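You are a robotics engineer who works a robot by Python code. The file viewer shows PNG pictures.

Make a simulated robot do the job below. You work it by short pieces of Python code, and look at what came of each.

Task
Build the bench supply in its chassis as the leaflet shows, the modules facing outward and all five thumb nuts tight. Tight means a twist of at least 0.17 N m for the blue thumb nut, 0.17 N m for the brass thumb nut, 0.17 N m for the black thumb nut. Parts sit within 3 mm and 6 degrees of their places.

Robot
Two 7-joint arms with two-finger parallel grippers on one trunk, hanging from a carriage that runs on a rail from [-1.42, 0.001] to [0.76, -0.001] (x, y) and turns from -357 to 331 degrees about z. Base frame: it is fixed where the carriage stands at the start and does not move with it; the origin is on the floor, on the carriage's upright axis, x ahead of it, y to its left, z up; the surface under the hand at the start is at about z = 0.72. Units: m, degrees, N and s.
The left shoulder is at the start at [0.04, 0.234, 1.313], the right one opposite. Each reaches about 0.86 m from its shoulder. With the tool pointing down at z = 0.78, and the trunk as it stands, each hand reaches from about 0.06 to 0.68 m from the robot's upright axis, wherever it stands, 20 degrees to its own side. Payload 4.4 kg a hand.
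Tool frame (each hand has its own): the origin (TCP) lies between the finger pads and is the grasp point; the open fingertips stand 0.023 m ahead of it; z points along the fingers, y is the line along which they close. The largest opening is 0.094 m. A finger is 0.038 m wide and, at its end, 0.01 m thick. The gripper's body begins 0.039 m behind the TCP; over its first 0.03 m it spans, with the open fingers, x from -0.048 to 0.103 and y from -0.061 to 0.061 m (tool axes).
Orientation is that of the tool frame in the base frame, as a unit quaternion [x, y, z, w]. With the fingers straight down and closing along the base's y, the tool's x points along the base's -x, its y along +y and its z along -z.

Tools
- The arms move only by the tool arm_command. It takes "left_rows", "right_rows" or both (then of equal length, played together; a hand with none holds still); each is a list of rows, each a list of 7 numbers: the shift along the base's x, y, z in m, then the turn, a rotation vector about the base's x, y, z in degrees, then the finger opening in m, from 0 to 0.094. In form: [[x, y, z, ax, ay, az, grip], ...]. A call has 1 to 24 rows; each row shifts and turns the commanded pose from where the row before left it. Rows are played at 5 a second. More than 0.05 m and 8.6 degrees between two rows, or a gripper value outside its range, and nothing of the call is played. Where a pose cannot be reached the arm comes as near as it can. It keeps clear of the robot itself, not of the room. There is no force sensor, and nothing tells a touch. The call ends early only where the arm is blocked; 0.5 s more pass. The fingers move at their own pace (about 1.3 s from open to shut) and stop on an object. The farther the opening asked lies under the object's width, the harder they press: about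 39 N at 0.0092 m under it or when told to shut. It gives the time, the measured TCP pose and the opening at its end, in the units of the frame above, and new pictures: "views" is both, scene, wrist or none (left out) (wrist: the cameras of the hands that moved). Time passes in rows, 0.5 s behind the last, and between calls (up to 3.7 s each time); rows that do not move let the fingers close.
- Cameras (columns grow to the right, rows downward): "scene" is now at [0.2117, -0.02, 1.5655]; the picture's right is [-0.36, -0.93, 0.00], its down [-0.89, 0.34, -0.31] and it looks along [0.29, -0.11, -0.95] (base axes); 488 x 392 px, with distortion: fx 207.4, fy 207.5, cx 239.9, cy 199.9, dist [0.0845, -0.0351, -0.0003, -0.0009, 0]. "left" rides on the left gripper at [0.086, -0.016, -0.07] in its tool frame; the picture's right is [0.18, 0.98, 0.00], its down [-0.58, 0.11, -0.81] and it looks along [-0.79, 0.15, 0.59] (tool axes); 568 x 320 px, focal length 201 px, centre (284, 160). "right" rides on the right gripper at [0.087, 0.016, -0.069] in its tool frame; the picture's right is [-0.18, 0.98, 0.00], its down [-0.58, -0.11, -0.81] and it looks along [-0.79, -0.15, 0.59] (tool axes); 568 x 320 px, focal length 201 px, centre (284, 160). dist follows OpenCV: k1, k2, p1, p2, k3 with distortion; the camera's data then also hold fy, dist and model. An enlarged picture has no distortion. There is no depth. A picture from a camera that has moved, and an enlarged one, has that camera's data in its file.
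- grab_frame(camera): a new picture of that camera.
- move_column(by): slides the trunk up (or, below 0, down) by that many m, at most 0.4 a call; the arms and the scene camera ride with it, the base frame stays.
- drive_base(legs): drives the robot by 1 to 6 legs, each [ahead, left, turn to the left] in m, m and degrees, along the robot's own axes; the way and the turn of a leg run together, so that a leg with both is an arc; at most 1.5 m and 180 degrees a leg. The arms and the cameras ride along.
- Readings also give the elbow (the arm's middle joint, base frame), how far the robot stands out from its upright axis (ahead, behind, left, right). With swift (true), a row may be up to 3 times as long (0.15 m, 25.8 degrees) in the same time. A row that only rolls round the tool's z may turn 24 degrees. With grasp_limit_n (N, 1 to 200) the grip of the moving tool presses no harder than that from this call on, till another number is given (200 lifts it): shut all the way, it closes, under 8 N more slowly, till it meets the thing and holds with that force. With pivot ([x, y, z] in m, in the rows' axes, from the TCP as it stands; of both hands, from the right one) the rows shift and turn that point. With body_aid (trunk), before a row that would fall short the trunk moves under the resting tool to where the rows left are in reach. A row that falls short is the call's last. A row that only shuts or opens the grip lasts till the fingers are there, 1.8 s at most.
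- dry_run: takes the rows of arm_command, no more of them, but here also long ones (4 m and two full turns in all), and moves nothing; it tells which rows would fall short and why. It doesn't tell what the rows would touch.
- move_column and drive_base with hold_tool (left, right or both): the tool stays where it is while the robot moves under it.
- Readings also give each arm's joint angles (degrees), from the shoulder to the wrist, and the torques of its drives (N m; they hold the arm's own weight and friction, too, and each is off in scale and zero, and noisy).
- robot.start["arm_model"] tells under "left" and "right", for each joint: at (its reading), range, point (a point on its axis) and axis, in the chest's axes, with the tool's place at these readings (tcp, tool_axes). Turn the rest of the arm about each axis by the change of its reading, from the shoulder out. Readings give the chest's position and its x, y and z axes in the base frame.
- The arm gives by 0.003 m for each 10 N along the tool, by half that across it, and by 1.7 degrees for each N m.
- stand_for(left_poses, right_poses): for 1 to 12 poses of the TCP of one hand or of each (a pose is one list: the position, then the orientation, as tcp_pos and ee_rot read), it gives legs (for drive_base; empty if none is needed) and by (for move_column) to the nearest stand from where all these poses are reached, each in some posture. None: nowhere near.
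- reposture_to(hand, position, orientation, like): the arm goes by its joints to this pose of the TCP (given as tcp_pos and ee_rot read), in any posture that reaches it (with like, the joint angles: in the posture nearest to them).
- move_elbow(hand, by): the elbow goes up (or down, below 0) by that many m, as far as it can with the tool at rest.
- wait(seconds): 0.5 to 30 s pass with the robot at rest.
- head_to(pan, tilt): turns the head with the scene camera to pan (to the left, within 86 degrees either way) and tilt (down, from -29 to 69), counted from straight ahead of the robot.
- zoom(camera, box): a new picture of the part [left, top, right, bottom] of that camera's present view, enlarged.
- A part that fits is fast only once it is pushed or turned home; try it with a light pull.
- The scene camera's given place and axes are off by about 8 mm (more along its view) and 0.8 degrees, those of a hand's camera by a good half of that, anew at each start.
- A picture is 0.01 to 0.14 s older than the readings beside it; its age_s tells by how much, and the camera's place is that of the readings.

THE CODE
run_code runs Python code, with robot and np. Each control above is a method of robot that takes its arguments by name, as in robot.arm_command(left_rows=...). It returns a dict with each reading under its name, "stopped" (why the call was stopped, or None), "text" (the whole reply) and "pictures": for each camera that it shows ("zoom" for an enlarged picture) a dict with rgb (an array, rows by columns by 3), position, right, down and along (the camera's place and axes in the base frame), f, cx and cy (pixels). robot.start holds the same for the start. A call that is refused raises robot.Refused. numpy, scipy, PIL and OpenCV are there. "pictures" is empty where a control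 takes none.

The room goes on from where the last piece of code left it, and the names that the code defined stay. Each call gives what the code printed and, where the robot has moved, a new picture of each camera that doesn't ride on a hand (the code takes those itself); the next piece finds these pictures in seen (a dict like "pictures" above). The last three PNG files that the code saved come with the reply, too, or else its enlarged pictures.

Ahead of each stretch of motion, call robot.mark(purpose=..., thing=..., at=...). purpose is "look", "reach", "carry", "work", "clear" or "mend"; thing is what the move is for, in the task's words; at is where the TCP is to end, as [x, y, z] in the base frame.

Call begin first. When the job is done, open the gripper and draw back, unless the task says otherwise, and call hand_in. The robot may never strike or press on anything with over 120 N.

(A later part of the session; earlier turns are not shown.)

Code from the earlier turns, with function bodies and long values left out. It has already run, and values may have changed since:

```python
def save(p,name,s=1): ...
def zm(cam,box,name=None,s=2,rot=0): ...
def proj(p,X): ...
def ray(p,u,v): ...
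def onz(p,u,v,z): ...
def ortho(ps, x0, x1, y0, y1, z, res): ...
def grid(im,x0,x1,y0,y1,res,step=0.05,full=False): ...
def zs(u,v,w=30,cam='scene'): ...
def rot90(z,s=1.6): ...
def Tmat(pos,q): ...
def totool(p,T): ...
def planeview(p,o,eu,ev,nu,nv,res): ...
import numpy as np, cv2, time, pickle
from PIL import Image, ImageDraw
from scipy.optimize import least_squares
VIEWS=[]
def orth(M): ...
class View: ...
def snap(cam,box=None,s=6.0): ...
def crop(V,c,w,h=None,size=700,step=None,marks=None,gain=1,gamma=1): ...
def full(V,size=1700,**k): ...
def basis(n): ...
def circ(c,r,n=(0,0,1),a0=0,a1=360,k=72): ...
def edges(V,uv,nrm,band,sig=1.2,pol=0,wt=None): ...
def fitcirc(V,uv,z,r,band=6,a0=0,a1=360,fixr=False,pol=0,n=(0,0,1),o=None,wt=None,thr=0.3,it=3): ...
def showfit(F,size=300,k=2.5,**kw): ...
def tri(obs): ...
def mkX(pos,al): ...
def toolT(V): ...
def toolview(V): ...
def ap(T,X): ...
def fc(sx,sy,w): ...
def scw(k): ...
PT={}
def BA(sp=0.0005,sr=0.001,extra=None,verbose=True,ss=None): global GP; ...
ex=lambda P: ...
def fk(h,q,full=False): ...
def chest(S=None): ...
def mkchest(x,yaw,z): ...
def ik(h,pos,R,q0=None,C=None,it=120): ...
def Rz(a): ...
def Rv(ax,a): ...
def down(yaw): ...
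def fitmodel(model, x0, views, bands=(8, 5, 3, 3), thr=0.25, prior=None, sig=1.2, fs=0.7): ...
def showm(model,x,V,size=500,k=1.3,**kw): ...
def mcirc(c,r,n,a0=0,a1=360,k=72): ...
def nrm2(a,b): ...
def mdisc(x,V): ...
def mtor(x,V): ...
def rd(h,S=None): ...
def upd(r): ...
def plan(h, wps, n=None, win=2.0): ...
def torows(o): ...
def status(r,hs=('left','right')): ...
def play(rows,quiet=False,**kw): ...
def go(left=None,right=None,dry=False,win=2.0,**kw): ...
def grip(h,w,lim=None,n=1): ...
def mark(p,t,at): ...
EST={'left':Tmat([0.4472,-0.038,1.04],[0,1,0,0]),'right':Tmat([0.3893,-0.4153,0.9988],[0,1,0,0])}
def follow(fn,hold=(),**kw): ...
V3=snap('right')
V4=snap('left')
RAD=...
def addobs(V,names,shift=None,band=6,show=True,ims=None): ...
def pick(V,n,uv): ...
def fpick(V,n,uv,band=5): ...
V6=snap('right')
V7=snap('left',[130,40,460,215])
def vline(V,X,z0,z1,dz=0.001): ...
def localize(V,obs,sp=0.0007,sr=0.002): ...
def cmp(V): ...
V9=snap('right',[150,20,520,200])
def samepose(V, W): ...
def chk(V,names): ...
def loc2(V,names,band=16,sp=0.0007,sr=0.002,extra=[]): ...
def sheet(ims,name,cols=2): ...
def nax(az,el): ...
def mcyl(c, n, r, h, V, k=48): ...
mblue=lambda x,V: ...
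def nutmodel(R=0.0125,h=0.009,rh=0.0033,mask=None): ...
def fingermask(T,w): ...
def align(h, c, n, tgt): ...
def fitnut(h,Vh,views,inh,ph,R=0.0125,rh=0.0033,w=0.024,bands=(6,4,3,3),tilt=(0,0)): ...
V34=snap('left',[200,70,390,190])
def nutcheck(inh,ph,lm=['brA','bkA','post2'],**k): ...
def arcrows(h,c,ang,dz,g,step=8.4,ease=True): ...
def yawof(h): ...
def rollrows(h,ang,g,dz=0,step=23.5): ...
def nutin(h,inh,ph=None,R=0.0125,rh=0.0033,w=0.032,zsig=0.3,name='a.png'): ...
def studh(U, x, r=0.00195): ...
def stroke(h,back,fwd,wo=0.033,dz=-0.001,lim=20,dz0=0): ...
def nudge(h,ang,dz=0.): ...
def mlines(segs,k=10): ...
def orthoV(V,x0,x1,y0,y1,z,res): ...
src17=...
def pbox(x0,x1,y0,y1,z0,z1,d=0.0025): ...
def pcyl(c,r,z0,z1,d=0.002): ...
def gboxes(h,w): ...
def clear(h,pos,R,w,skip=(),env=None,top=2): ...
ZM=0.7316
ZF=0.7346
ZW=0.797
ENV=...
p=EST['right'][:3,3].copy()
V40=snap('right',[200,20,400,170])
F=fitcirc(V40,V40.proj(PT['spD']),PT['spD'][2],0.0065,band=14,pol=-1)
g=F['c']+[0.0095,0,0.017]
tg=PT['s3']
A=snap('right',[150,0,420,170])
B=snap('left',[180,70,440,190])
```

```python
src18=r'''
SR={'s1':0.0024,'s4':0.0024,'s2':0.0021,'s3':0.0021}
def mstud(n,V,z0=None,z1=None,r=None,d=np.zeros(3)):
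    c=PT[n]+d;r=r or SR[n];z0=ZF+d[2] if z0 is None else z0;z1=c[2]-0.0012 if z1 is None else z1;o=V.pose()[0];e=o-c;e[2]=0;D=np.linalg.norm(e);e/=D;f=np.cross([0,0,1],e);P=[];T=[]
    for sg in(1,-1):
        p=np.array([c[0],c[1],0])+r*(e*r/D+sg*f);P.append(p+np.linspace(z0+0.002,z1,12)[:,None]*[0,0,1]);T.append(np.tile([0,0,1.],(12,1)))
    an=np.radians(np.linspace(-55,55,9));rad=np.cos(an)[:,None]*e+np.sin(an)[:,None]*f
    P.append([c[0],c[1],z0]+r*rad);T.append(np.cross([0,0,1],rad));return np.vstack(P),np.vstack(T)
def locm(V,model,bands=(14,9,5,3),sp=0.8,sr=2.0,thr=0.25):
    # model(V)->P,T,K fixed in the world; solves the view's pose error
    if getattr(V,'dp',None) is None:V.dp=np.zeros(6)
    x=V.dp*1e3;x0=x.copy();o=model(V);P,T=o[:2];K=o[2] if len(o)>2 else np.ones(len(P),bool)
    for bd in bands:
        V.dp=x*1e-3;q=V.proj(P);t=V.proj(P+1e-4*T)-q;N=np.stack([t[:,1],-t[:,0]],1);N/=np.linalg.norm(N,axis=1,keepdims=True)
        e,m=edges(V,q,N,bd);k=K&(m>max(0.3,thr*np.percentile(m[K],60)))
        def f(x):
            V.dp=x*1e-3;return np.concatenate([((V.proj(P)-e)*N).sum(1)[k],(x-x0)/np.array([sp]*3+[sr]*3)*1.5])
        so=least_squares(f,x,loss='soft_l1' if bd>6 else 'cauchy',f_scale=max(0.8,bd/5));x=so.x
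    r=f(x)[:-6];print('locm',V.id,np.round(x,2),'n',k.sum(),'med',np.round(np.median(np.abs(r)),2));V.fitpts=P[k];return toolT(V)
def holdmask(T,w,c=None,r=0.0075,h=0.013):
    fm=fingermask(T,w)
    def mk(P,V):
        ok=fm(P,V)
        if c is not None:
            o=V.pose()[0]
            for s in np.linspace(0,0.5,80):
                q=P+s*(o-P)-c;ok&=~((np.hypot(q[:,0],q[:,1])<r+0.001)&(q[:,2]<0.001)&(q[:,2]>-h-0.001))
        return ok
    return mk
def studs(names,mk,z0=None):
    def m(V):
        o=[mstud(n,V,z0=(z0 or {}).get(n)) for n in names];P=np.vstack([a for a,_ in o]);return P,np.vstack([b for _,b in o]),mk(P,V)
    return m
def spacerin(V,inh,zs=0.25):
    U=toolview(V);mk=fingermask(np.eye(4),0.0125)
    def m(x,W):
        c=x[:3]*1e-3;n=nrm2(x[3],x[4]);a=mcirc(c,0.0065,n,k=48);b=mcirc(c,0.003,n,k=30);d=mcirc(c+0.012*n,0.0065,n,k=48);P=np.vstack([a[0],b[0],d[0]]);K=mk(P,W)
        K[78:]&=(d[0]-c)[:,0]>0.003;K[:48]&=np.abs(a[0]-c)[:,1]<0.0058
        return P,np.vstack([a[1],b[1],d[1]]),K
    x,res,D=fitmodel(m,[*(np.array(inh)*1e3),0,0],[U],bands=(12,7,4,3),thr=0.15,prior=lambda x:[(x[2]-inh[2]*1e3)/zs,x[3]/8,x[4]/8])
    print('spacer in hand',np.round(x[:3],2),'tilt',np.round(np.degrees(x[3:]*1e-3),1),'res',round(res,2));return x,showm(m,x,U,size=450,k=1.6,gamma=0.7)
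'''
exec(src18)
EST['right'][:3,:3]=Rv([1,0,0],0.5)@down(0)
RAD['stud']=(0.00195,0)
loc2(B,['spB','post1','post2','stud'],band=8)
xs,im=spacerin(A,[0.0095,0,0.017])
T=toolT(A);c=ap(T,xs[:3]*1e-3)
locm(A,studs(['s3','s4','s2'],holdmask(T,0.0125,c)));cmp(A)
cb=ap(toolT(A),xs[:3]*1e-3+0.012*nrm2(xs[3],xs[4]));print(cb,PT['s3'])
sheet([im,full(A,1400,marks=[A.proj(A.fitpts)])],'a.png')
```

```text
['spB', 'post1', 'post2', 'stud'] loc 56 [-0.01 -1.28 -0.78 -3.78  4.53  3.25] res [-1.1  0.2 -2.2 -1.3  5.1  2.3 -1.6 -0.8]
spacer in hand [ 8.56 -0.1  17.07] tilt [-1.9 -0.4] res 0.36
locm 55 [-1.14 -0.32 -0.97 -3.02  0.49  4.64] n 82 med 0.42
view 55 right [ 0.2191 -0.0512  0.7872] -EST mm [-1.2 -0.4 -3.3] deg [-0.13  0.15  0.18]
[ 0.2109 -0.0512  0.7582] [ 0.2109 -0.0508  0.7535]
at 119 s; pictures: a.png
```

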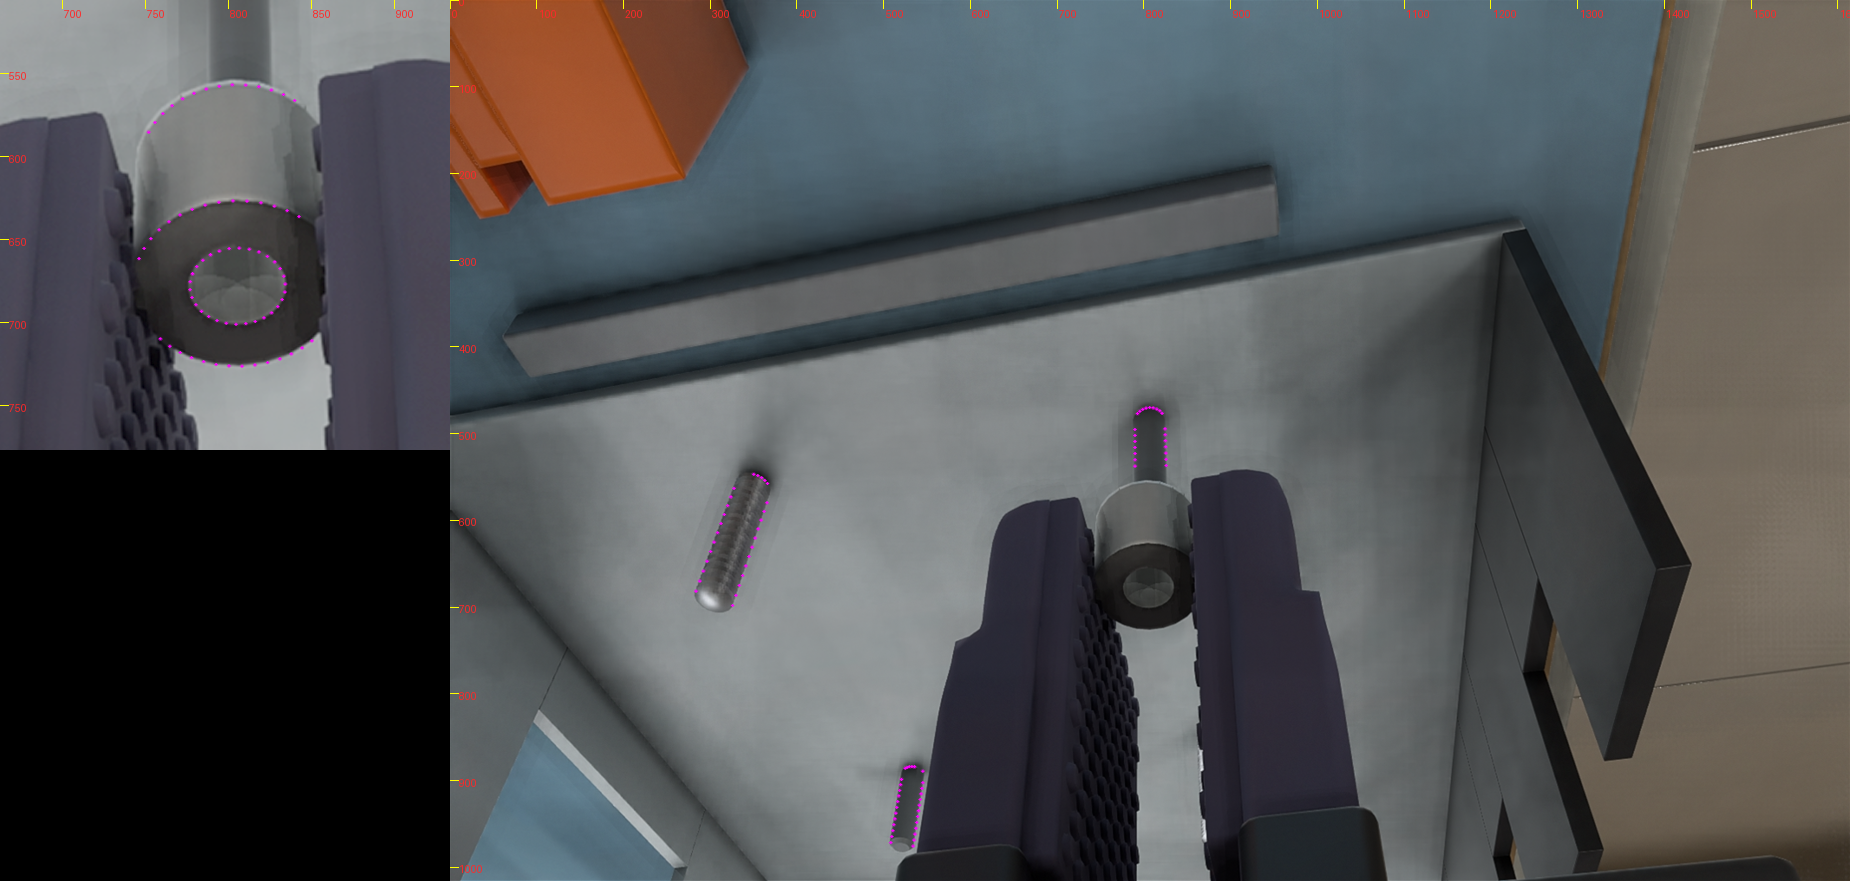

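```python
def wallview(V,y,x0=0.185,x1=0.455,z0=0.725,z1=0.805,res=0.00015):
    xs=np.arange(x1,x0,-res)-res/2;zs=np.arange(z1,z0,-res)-res/2;X,Z=np.meshgrid(xs,zs);uv=(V.proj(np.stack([X,np.full_like(X,y),Z],-1))-0.5).astype(np.float32)
    I=Image.fromarray((((cv2.remap(V.im,uv[...,0],uv[...,1],cv2.INTER_CUBIC)/255.)**0.7)*255).astype(np.uint8));D=ImageDraw.Draw(I)
    for x in np.arange(0.19,0.451,0.01):
        u=(x1-x)/res;D.line([u,0,u,14],fill=(255,255,0));D.text((u+2,12),'%d'%round(x*1e3),fill=(255,0,0))
    for z in np.arange(0.73,0.801,0.01):
        v=(z1-z)/res;D.line([0,v,14,v],fill=(255,255,0));D.text((14,v),'%d'%round(z*1e3),fill=(255,0,0))
    return I
sheet([wallview(V7,-0.001),wallview(V4,-0.001),wallview(V9,-0.004)],'a.png',1)
sheet([wallview(V3,-0.161),wallview(V6,-0.161),wallview(V7,-0.158)],'b.png',1)
```

```text
at 119 s; pictures: a.png, b.png
```

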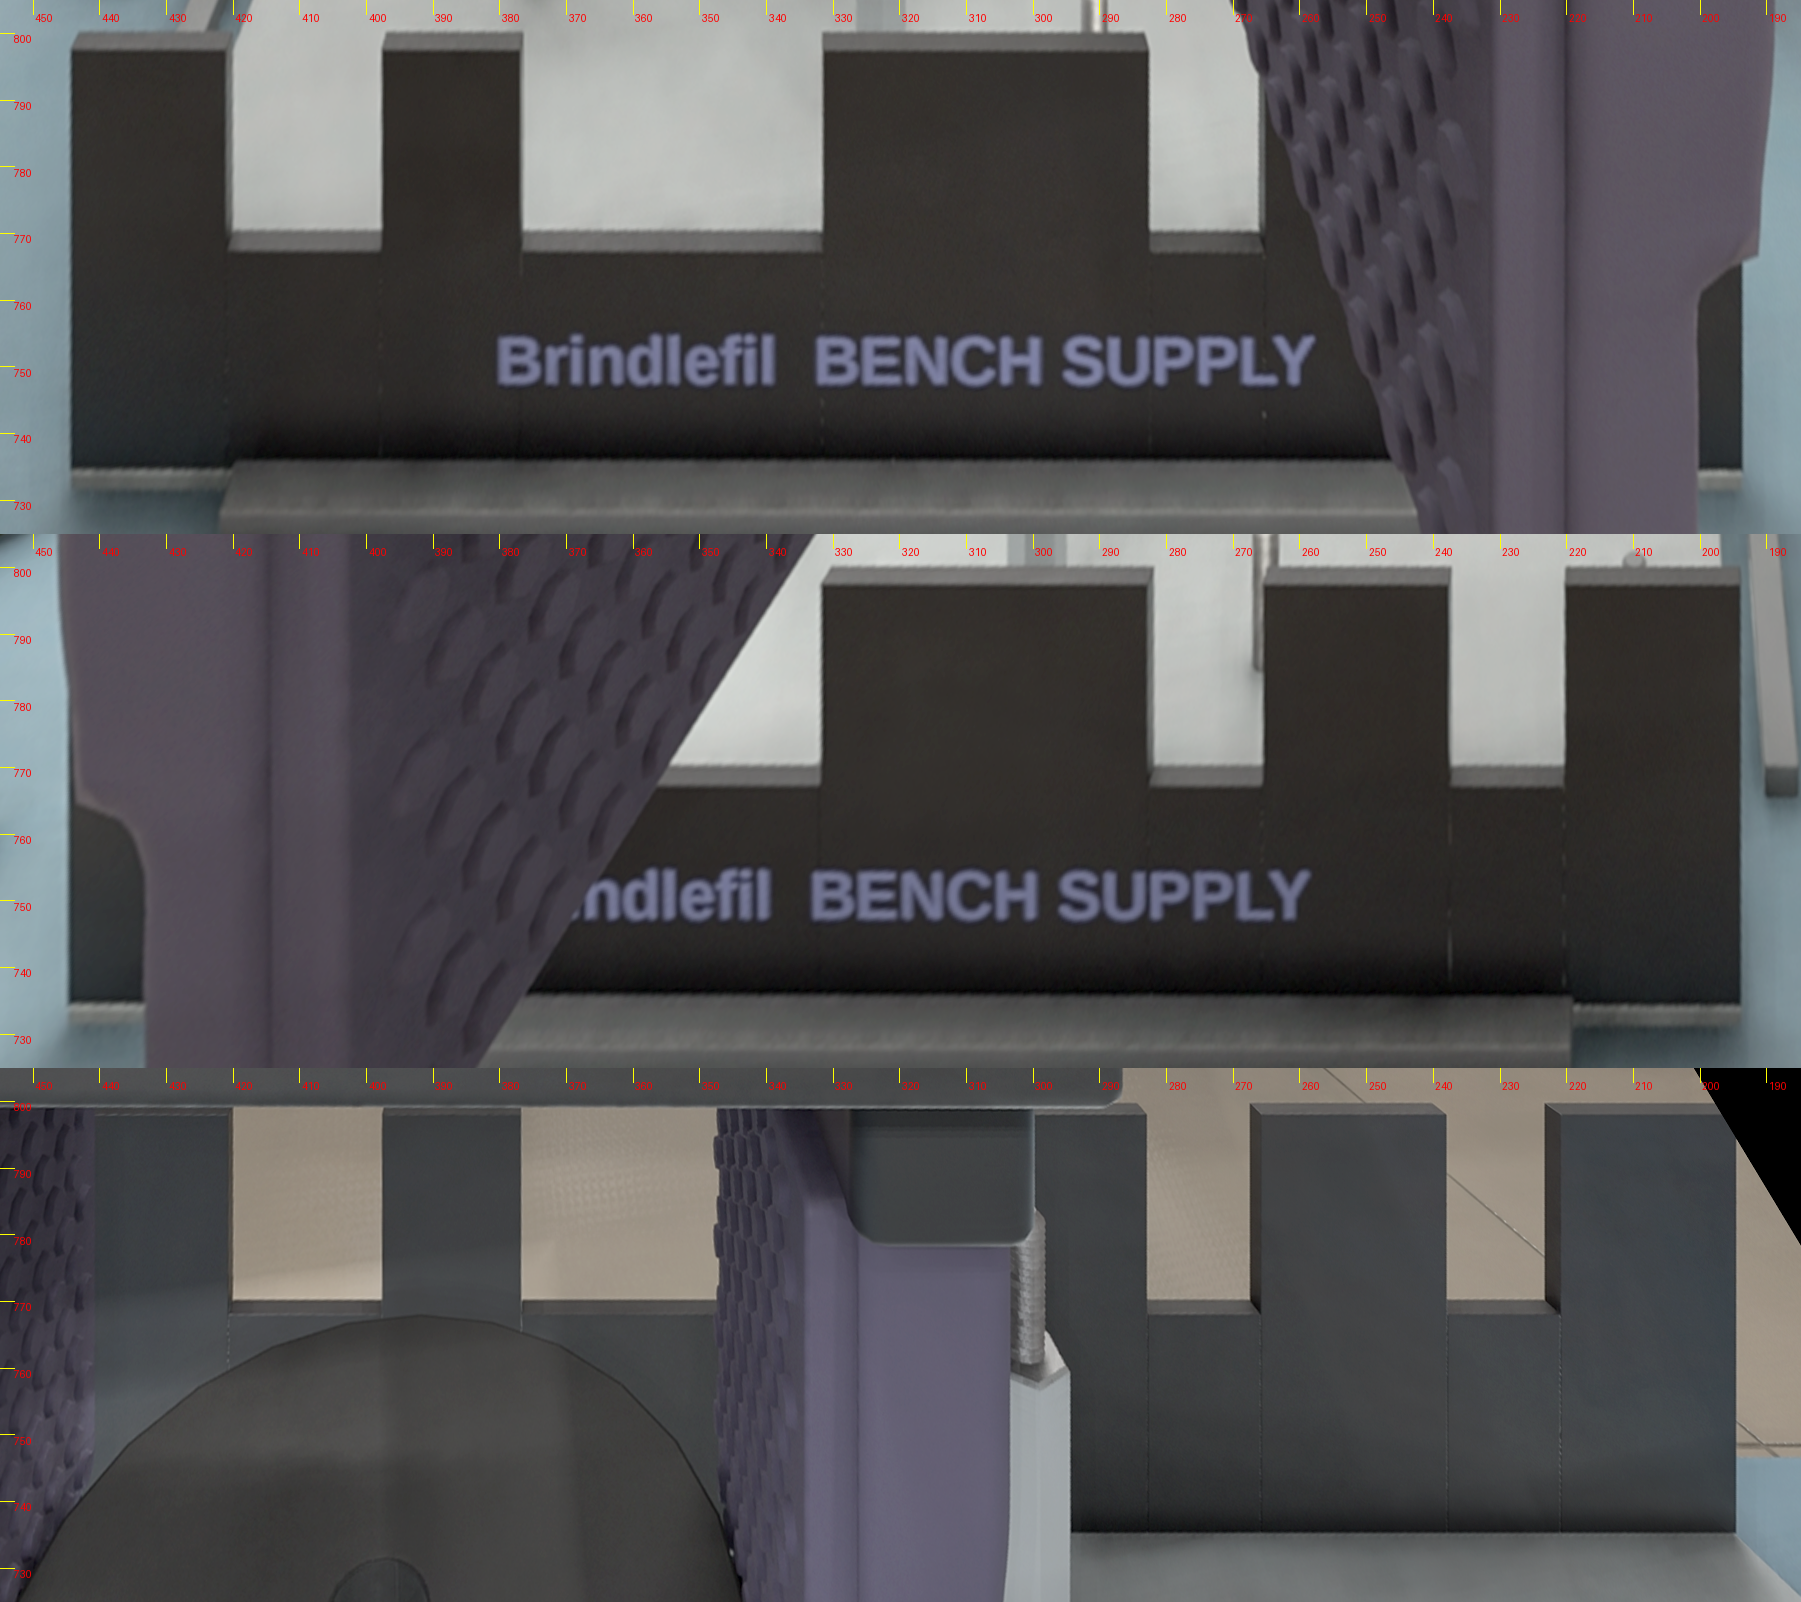

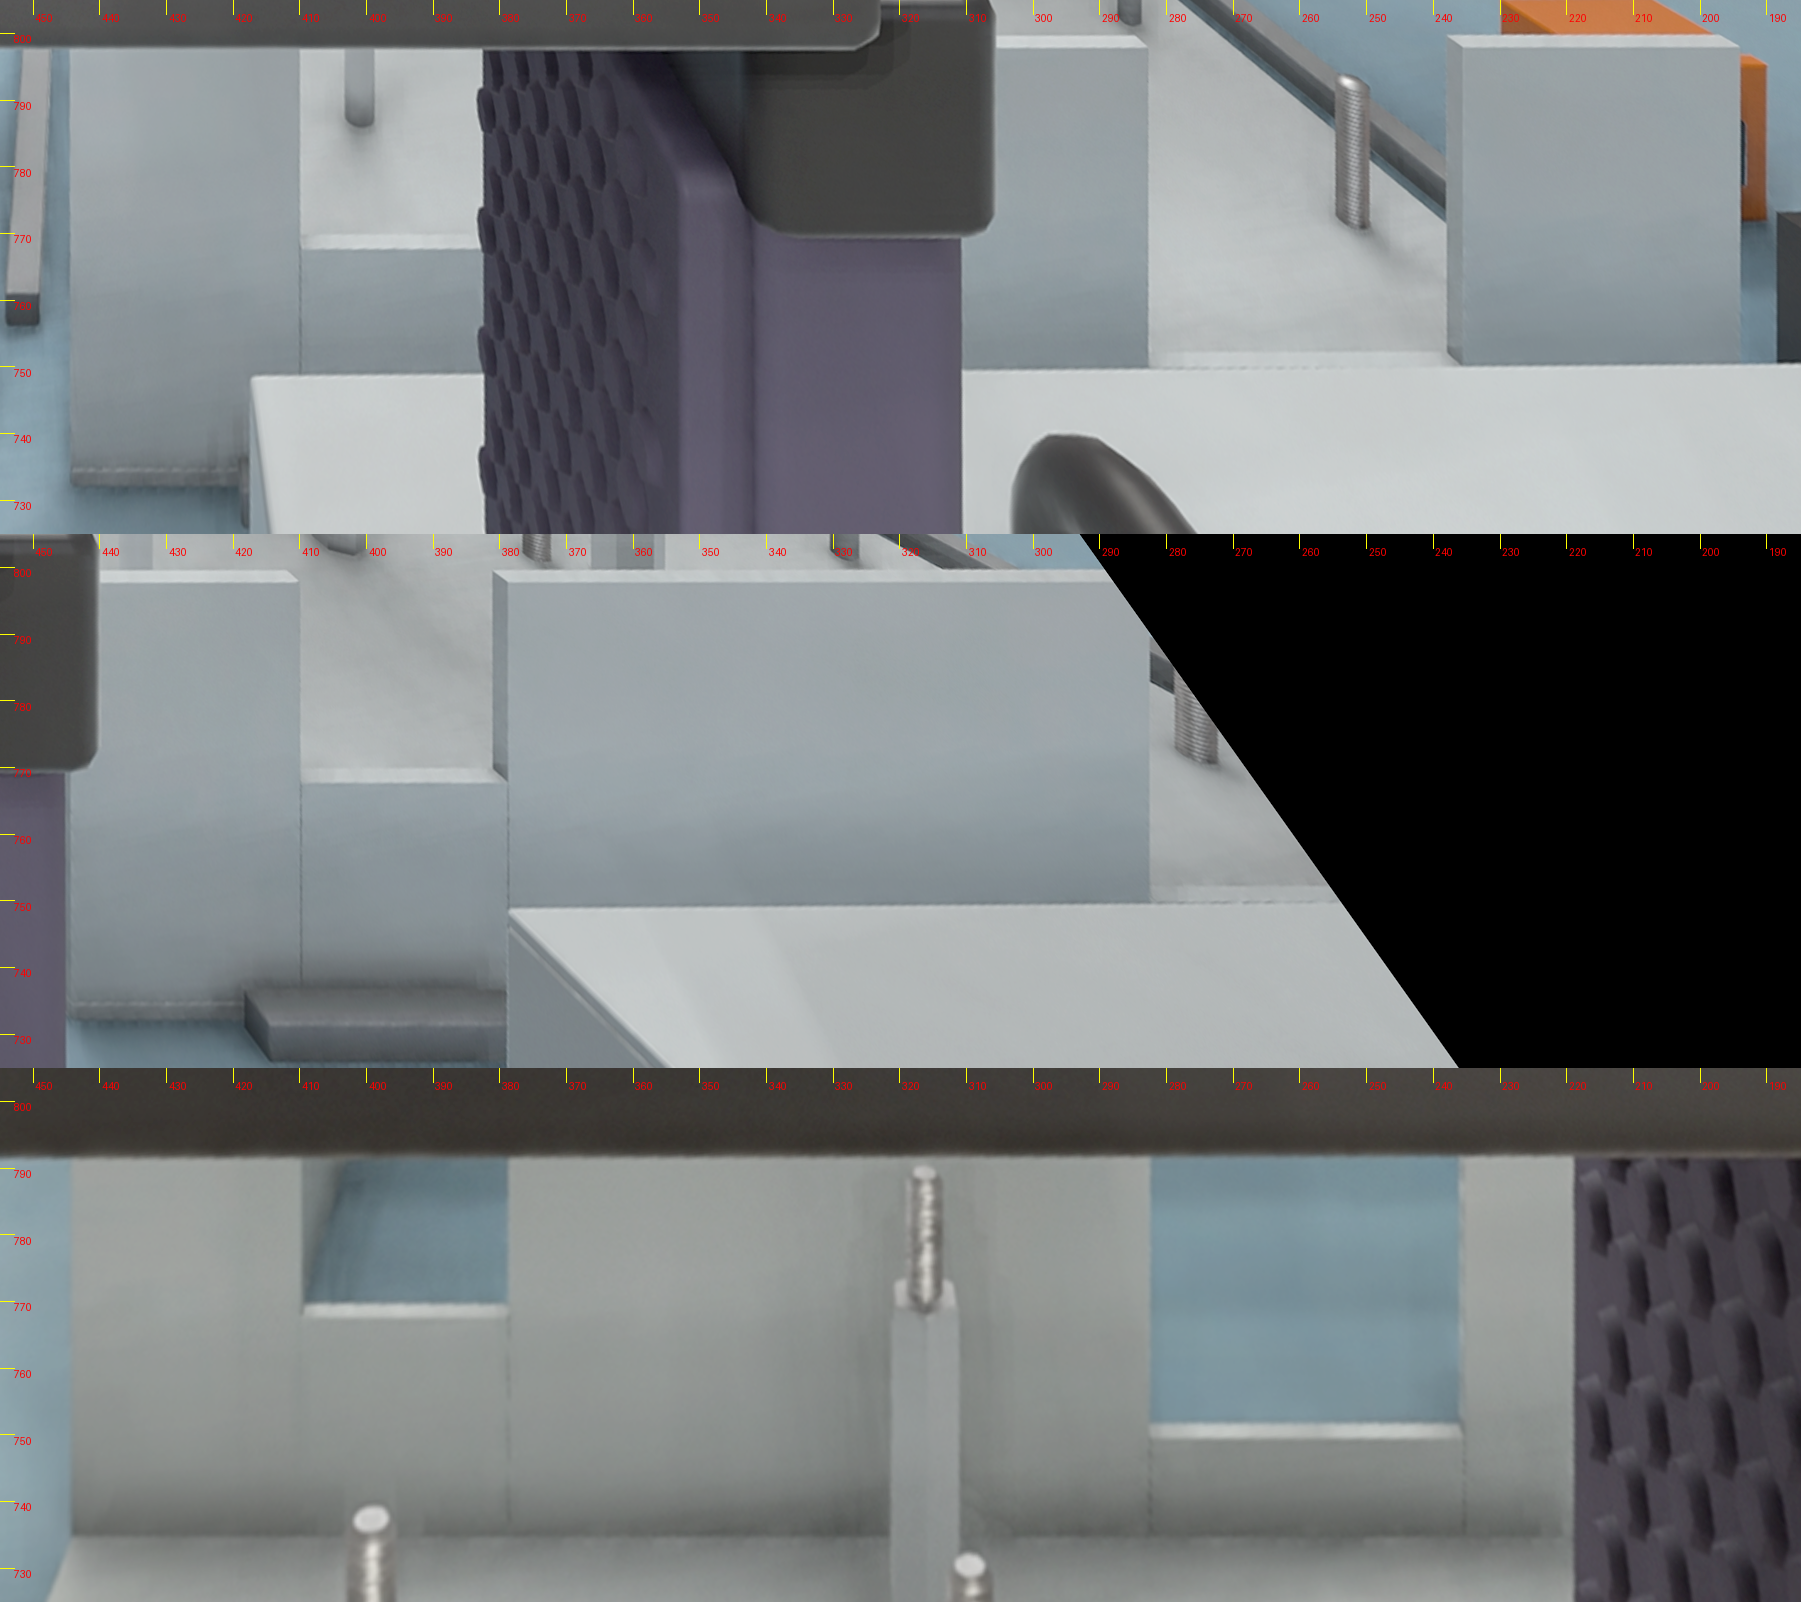

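```python
src19=r'''
NAMES=['red','black','blue','orange','green','grey']
def chboxes(c):
    x0,x1,yf,yb,zt,zf,zn,zg=c[:8]*1e-3;N=c[8:].reshape(6,2)*1e-3;B=[];E=[]
    for ya,yb_,ns,zs in((yf-0.003,yf,N[:4],[zn]*4),(yb,yb+0.003,N[4:],[zg,zn])):
        xs=[x0,*ns.ravel(),x1]
        for i in range(len(xs)-1):
            z=zt if i%2==0 else zs[i//2];B.append((xs[i],xs[i+1],ya,yb_,zf-0.003,z))
            for y in(ya,yb_):
                E.append(([xs[i],y,z],[xs[i+1],y,z]))
                if i%2:E+=[([xs[i],y,z],[xs[i],y,zt]),([xs[i+1],y,z],[xs[i+1],y,zt])]
        for y in(ya,yb_):E+=[([x0,y,zf+0.004],[x0,y,zt]),([x1,y,zf+0.004],[x1,y,zt])]
    E+=[([x0,yb+0.003,zf],[x0,yf-0.003,zf]),([x1,yb+0.003,zf],[x1,yf-0.003,zf])]
    return B,E
def rayhit(P,o,boxes,T=None,pad=0.):
    if T is not None:Ti=np.linalg.inv(T);P=ap(Ti,P);o=ap(Ti,o)
    d=o-P;d=np.where(np.abs(d)<1e-9,1e-9,d);hit=np.zeros(len(P),bool)
    for b in boxes:
        b=np.array(b).reshape(3,2)+[-pad,pad];t1=(b[:,0]-P)/d;t2=(b[:,1]-P)/d;lo=np.minimum(t1,t2).max(1);hi=np.maximum(t1,t2).min(1);hit|=(hi>np.maximum(lo,0))&(lo<1)
    return hit
OCC={}
def visible(P,V,extra=()):
    o=V.pose()[0];ok=~rayhit(P,o,chboxes(CH)[0],pad=-0.0001)
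    if OCC:ok&=~rayhit(P,o,list(OCC.values()))
    for h in('left','right'):
        T=toolT(V) if V.cam==h else rd(h,V.state);B=gboxes(h,V.state[h+'_width'])
        if V.cam==h:B.pop('cam')
        ok&=~rayhit(P,o,list(B.values()),T,pad=0.001 if V.cam==h else 0.003)
    for b,T in extra:ok&=~rayhit(P,o,[b],T)
    q=V.proj(P);return ok&((P-o)@V.pose()[1][:,2]>0.02)&(q[:,0]>8)&(q[:,1]>8)&(q[:,0]<V.im.shape[1]-8)&(q[:,1]<V.im.shape[0]-8)
def mch(c,V,vis=True,extra=()):
    P,T=mlines(chboxes(c)[1],6);return (P,T,visible(P,V,extra)) if vis else (P,T)
def chmodel(st=(),extra=(),z0=None):
    def m(V):
        o=[mch(CH,V,False)]+[mstud(n,V,z0=(z0 or {}).get(n)) for n in st]+[mstud(n,V,z0=ZW+0.0005,r=0.00245) for n in('post1','post2')];P=np.vstack([a for a,_ in o]);K=visible(P,V,extra);K[-9:]=False;K[-42:-33]=False
        return P,np.vstack([b for _,b in o]),K
    return m
'''
exec(src19)
CH=np.array([194.1,444.2,-0.7,-160.8,797.7,734.8,767.7,749.7,220.4,237.5,265.5,282.6,331.6,376.7,397.6,420.8,235.5,282.7,378.8,409.8])
OCC={'lid':(0.163,0.424,-0.371,-0.21,0.73,0.792)};vs=[V7,V4,V9,V3,V6,VIEWS[32]];KK={V.id:mch(CH,V)[2] for V in vs}
x,res,D=fitmodel(lambda x,V:(*mch(x,V,False),KK[V.id]),CH,vs,bands=(3.5,3,3),thr=0.2);print(np.round(x,2),res);CH=x;ZW=CH[4]*1e-3;ZF=CH[5]*1e-3
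s=PT['stud'];OCC['toroid']=(s[0]-0.035,s[0]+0.035,s[1]-0.035,s[1]+0.035,ZF,0.776);OCC['bn']=(s[0]-0.013,s[0]+0.013,s[1]-0.013,s[1]+0.013,ZF,0.793)
for n in('post1','post2'):OCC[n]=(PT[n][0]-0.006,PT[n][0]+0.006,PT[n][1]-0.006,PT[n][1]+0.006,ZF,ZW)
def heldbox(c,r,h): return (c[0]-r,c[0]+r,c[1]-r,c[1]+r,c[2]-0.001,c[2]+h)
A.dp=None;locm(A,chmodel(['s3','s4','s2'],[(heldbox(xs[:3]*1e-3,0.0075,0.013),toolT(A))]));cmp(A)
B.dp=None;locm(B,chmodel(['s1','s2']),bands=(7,5,3,3));cmp(B)
cb=ap(toolT(A),xs[:3]*1e-3+0.012*nrm2(xs[3],xs[4]));print(cb,PT['s3'])
sheet([full(A,1000,marks=[A.proj(A.fitpts)]),full(B,1000,marks=[B.proj(B.fitpts)])],'a.png')
```

```text
[ 193.88  444.35   -0.54 -160.95  797.83  734.26  767.65  749.62  220.26  237.66  265.4   282.75  331.53  376.88  397.73  421.04  235.47  282.55  378.66
  409.93] 0.34281919275508876
locm 55 [-1.47  0.19  0.47 -1.7   0.68  2.  ] n 122 med 0.54
view 55 right [ 0.2187 -0.0508  0.7886] -EST mm [-1.6 -0.  -1.9] deg [-0.05  0.16  0.03]
locm 56 [-1.01 -2.35  1.89  7.06  2.55  2.46] n 223 med 0.34
view 56 left [0.2745 0.1232 0.9307] -EST mm [-0.5 -2.5 -0.2] deg [0.41 0.11 0.09]
[ 0.2105 -0.0508  0.7596] [ 0.2109 -0.0508  0.7535]
at 119 s; pictures: a.png
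```

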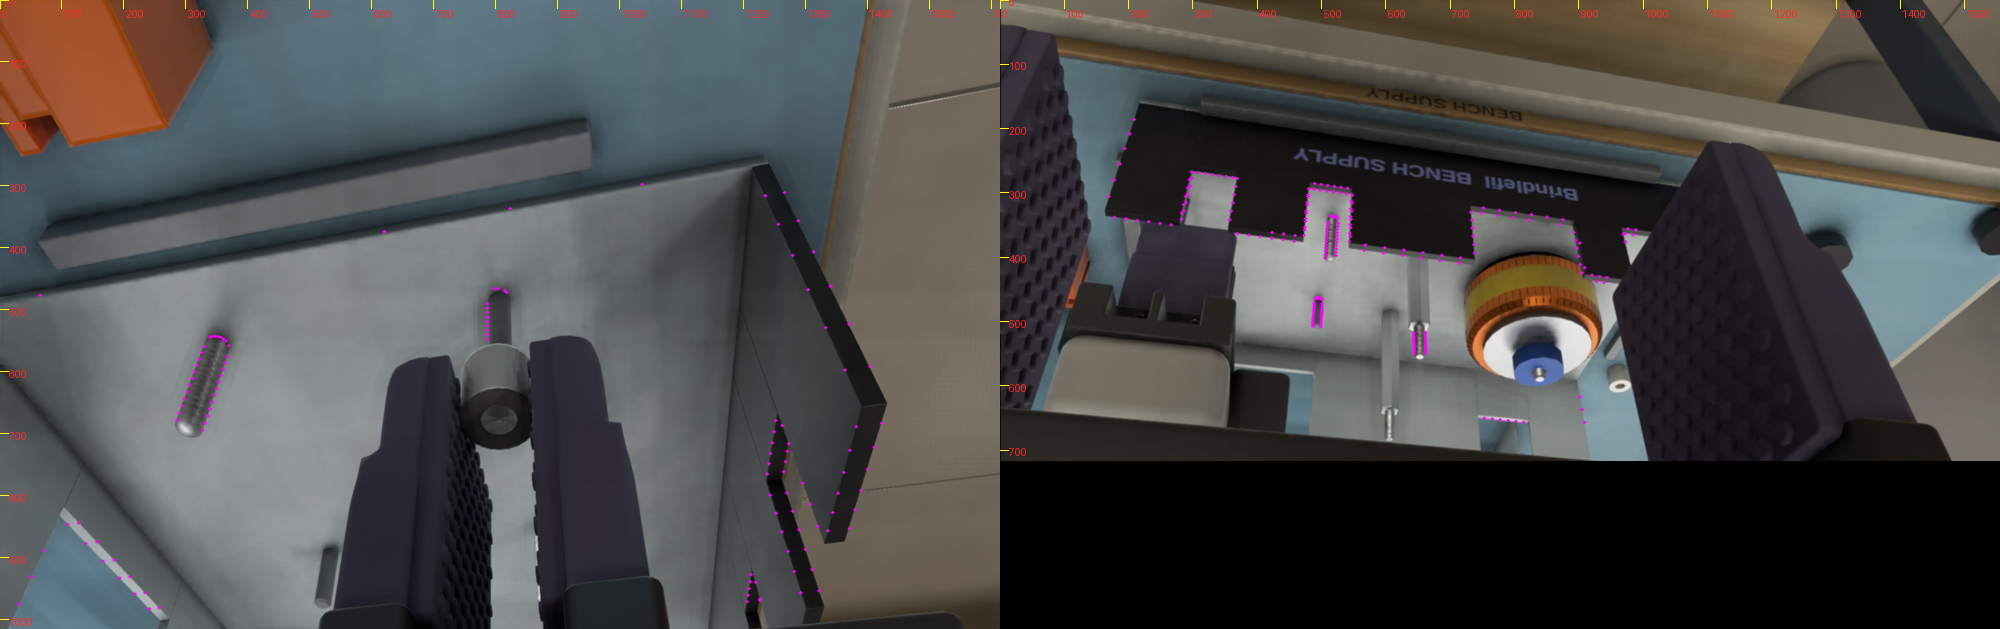

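```python
CH[5]=734.8;ZF=0.7348
src20=r'''
def zerr(h): return (rd(h)[2,3]-EST[h][2,3])*1e3
def spacer_down(A,xs,n):
    T=toolT(A);cb=ap(T,xs[:3]*1e-3+0.012*nrm2(xs[3]*0.5,xs[4]*0.5));tg=PT[n];print('foot',cb,'target',tg,'off mm',np.round((tg-cb)*1e3,1))
    EST['right'][:3,3]=T[:3,3];p=T[:3,3]+(tg-cb)
    mark('carry','spacer',p+[0,0,ZF-tg[2]])
    go(right=[(p+[0,0,0.002],None,None,0.1),(p-[0,0,0.004],None,None,0.07)],win=1.0)
    if zerr('right')>2.0:print('RESISTANCE');return False
    go(right=[(p+[0,0,ZF-tg[2]+0.0003],None,None,0.15)],win=1.0)
    return zerr('right')<2.0
'''
exec(src20)
ok=spacer_down(A,xs,'s3');print(ok)
A=snap('right',[200,40,380,170]);xs,im=spacerin(A,xs[:3]*1e-3);sheet([im,full(A,900)],'a.png')
```

```text
foot [ 0.2103 -0.0507  0.7596] target [ 0.2109 -0.0508  0.7535] off mm [ 0.6 -0.1 -6.1]
t=120.4 stopped: None
  right [ 0.2184 -0.0494  0.7825] d(mm) [-0.9  1.5  4. ] d(deg) [0.2 0.1 0.1] w 0.0117 q [ -2.  23. -66. 115.   8. -93.  68.] tq [1.6, -0.01, -0.05, 6.22, -0.02, -0.09, 0.03] elb [ 0.09 -0.35  0.96]
RESISTANCE
False
spacer in hand [ 9.51  0.06 15.94] tilt [-0.7 -0.2] res 0.31
at 120 s; pictures: scene, a.png
```

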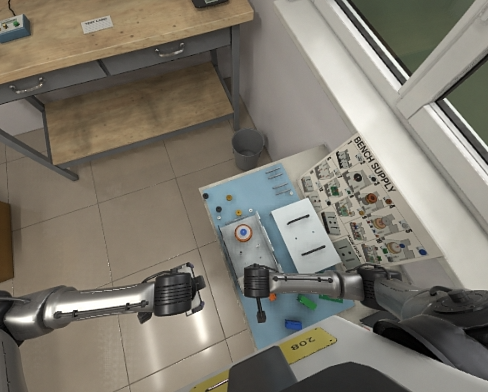

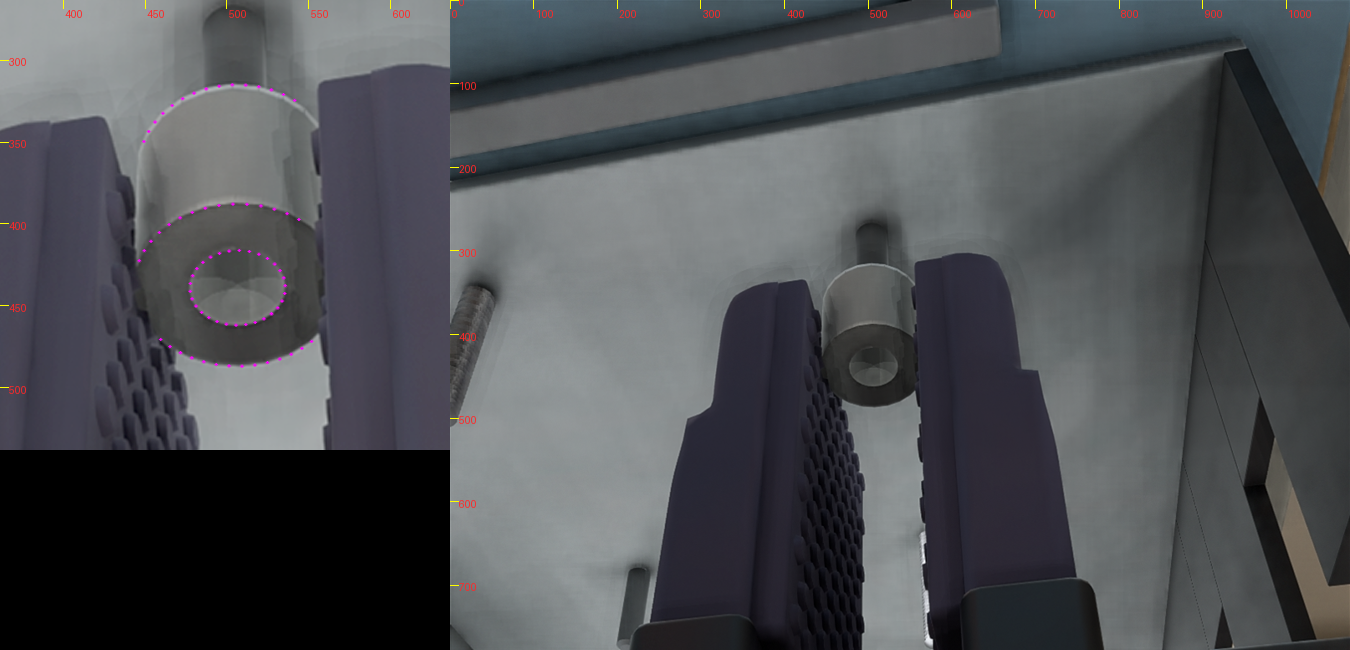

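```python
A=snap('right',[130,0,440,190])
locm(A,chmodel(['s3','s4','s2'],[(heldbox(xs[:3]*1e-3,0.0075,0.013),toolT(A))]));cmp(A)
U=toolview(A);F=fitcirc(U,U.proj(xs[:3]*1e-3),xs[2]*1e-3,0.003,band=5);print(F['c'],F['r'],F['res'])
print('top on plane',A.onz(F['uv'],PT['s3'][2]+0.012),ap(np.linalg.inv(toolT(A)),A.onz(F['uv'],PT['s3'][2]+0.012)),PT['s3'])
B2=snap('left',[180,70,440,190]);samepose(B2,B);locm(B2,chmodel(['s1','s2']),bands=(4,3,3),sp=0.2,sr=0.5)
T=toolT(A);fc_=ap(T,[[x_,0.0117/2+0.011,z_] for x_ in(-0.019,0.019) for z_ in(0.02,0.01,0.0)])
sheet([crop(A,A.proj(PT['s3']),330,size=800,marks=[A.proj(mstud('s3',A)[0]),A.proj(circ(PT['s3'],0.0021,k=20))],gamma=0.8),crop(B2,B2.proj(T[:3,3]),260,size=800,marks=[B2.proj(fc_),B2.proj(mstud('s3',B2)[0])],gamma=0.7)],'a.png')
```

```text
locm 58 [-0.77  1.08  0.07 -1.32 -0.39 -0.32] n 107 med 0.49
view 58 right [ 0.2189 -0.0504  0.7812] -EST mm [-0.4  0.4  2.7] deg [0.05 0.22 0.  ]
[0.0095 0.0001 0.0159] 0.0030327819683620247 0.14646957550325213
top on plane [ 0.2092 -0.0502  0.7655] [0.0096 0.0001 0.0158] [ 0.2109 -0.0508  0.7535]
locm 59 [-0.94 -2.29  1.88  6.66  2.41  2.55] n 220 med 0.35
at 120 s; pictures: a.png
```

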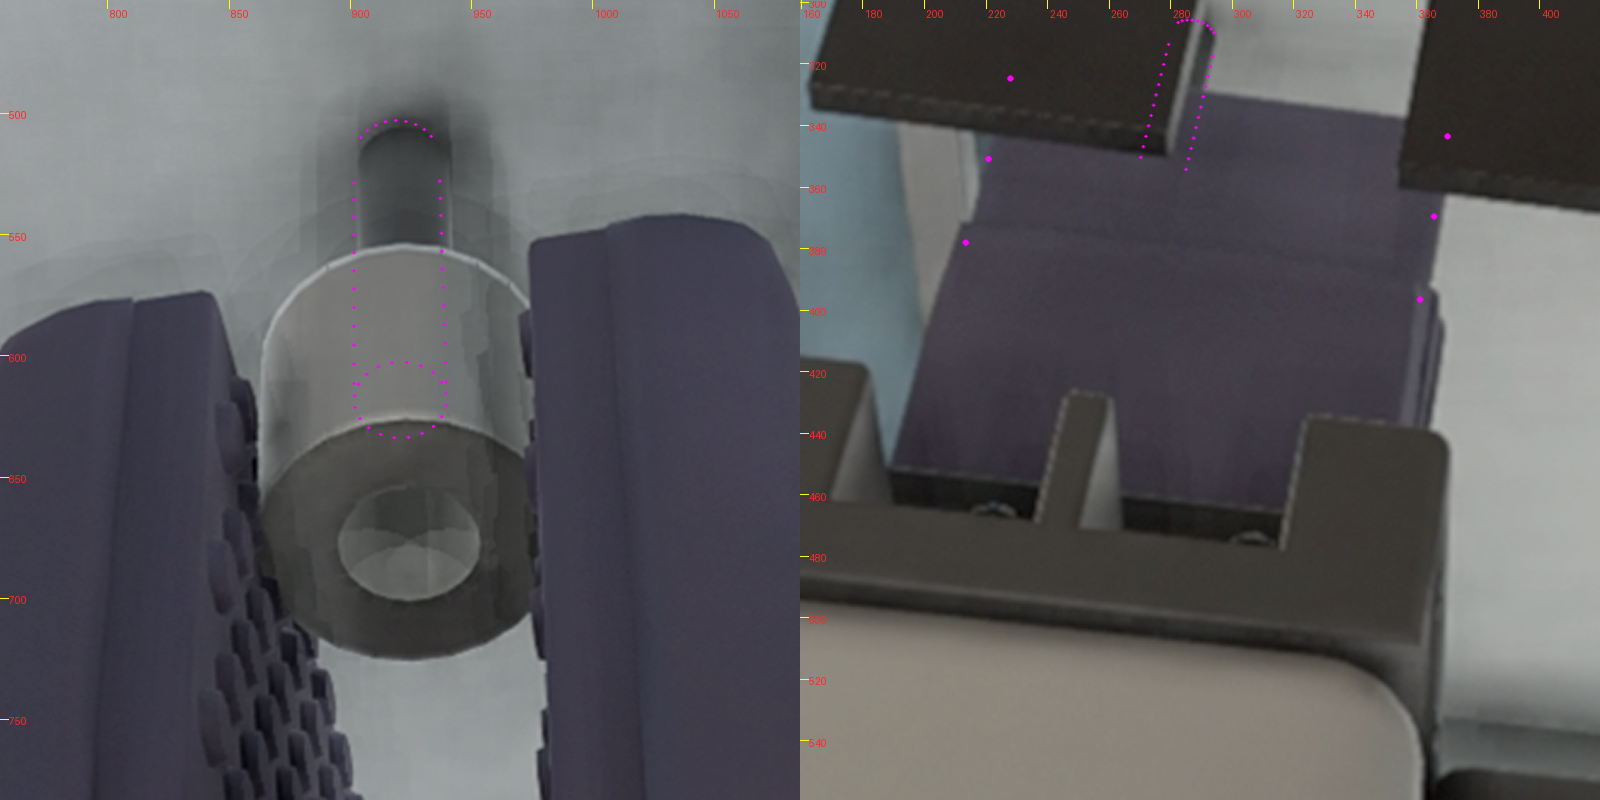

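```python
src21=r'''
def studbase(V,n,mk=None,band=(9,5,3),z0=None):
    # place of a stud in this view's own frame, from its foot and sides
    K=visible(mstud(n,V,z0=z0)[0],V,mk or ())
    x,res,D=fitmodel(lambda x,W:(*mstud(n,W,z0=z0,r=x[2]*1e-3,d=np.array([x[0]*1e-3,x[1]*1e-3,0])),K),[0,0,SR[n]*1e3],[V],bands=band,thr=0.1,prior=lambda x:[(x[2]-SR[n]*1e3)*5,x[0]*0.3,x[1]*0.3])
    d=np.array([x[0],x[1],0])*1e-3;print(n,'local shift',np.round(x,2),'res',round(res,2),'n',D[0][3].sum());return PT[n]+d,V.proj(mstud(n,V,z0=z0,r=x[2]*1e-3,d=d)[0][D[0][3]])
def spacer_look(n,inh,others=()):
    A=snap('right',[150,0,420,180]);xs,im=spacerin(A,inh,zs=1.0);hb=[(heldbox(xs[:3]*1e-3,0.0072,0.0125),toolT(A))]
    locm(A,chmodel([n,*others],hb));cmp(A);tg,q=studbase(A,n,hb)
    cb=ap(toolT(A),xs[:3]*1e-3+0.012*nrm2(xs[3]*0.5,xs[4]*0.5));print('foot',cb,'target',tg,'off mm',np.round((tg-cb)*1e3,2))
    sheet([im,crop(A,A.proj(tg),400,size=450,marks=[q],gamma=0.8),full(A,900,marks=[A.proj(A.fitpts)])],'a.png',3);return A,xs,cb,tg
'''
exec(src21)
mark('mend','spacer',EST['right'][:3,3]+[0.0015,0,0.004])
r=play({'right':[[0,0,0.0035,0,0,0,0],[0.0008,0,0.0006,0,0,0,0],[0.0007,0,0,0,0,0,0]]})
A,xs,cb,tg=spacer_look('s3',[0.0096,0,0.0158],['s4','s2'])
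```

```text
t=121.4 stopped: None
  right [ 0.2224 -0.05    0.7825] d(mm) [ 1.6  0.9 -0.1] d(deg) [0.1 0.1 0.1] w 0.0117 q [ -2.  23. -66. 115.   8. -93.  68.] tq [2.46, -0.84, 0.17, 8.46, -0.14, -0.25, 0.08] elb [ 0.09 -0.35  0.95]
spacer in hand [ 9.62  0.09 15.79] tilt [-0.6 -0.5] res 0.25
locm 60 [-0.11  0.07  0.65 -3.25 -0.38  0.98] n 123 med 0.52
view 60 right [ 0.2211 -0.0499  0.7821] -EST mm [ 0.3  1.  -0.5] deg [ 0.01  0.18 -0.  ]
s3 local shift [0.19 0.31 2.01] res 0.12 n 20
foot [ 0.2114 -0.0496  0.7544] target [ 0.2111 -0.0505  0.7535] off mm [-0.37 -0.86 -0.92]
at 121 s; pictures: scene, a.png
```

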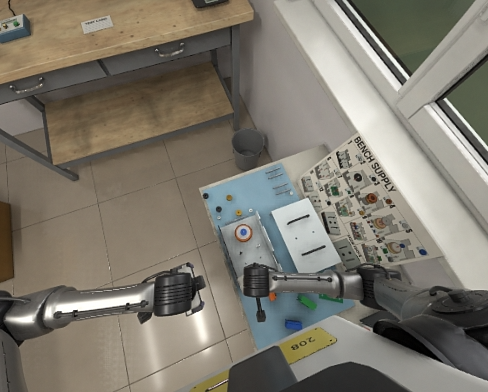

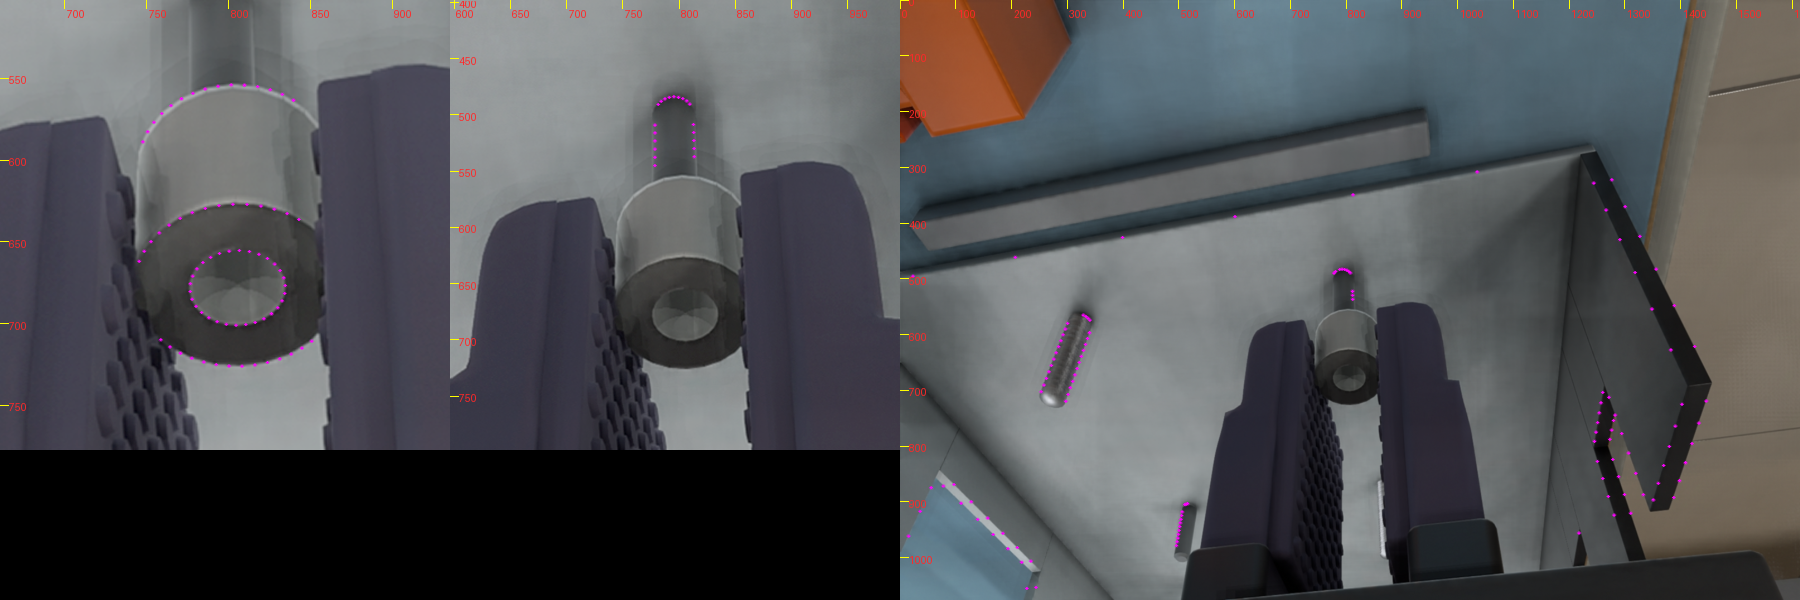

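```python
src22=r'''
def spacer_down(A,cb,tg,gain=0.75):
    d=tg-cb;EST['right'][:3,3]=toolT(A)[:3,3];p=EST['right'][:3,3]+[d[0]*gain,d[1]*gain,d[2]]
    mark('carry','spacer',p+[0,0,ZF-tg[2]])
    go(right=[(p+[0,0,min(0.0015,-d[2])],None,None,0.07),(p-[0,0,0.003],None,None,0.06)],win=1.0)
    if zerr('right')>2.0:print('RESISTANCE');return False
    go(right=[(p+[0,0,ZF-tg[2]+0.0003],None,None,0.15)],win=1.0)
    return zerr('right')<2.0
'''
exec(src22)
ok=spacer_down(A,cb,tg);print(ok)
A=snap('right',[200,40,380,170]);xs,im=spacerin(A,xs[:3]*1e-3);sheet([im,full(A,900)],'a.png')
```

```text
t=122.3 stopped: None
  right [ 0.2211 -0.0505  0.7794] d(mm) [0.3 0.1 1.2] d(deg) [0.1 0.1 0.1] w 0.0117 q [ -2.  23. -66. 115.   8. -92.  68.] tq [2.97, -0.61, 0.04, 8.48, -0.07, -0.2, 0.1] elb [ 0.1  -0.35  0.96]
t=123.4 stopped: None
  right [ 0.2221 -0.0497  0.7635] d(mm) [1.3 0.9 0.6] d(deg) [0.1 0.1 0.1] w 0.0117 q [ -2.  23. -66. 112.   8. -90.  68.] tq [1.84, -0.36, 0.18, 8.19, -0.16, -0.18, 0.0] elb [ 0.09 -0.35  0.96]
True
spacer in hand [ 9.66  0.01 15.77] tilt [-0.9 -0.2] res 0.46
at 123 s; pictures: scene, a.png
```

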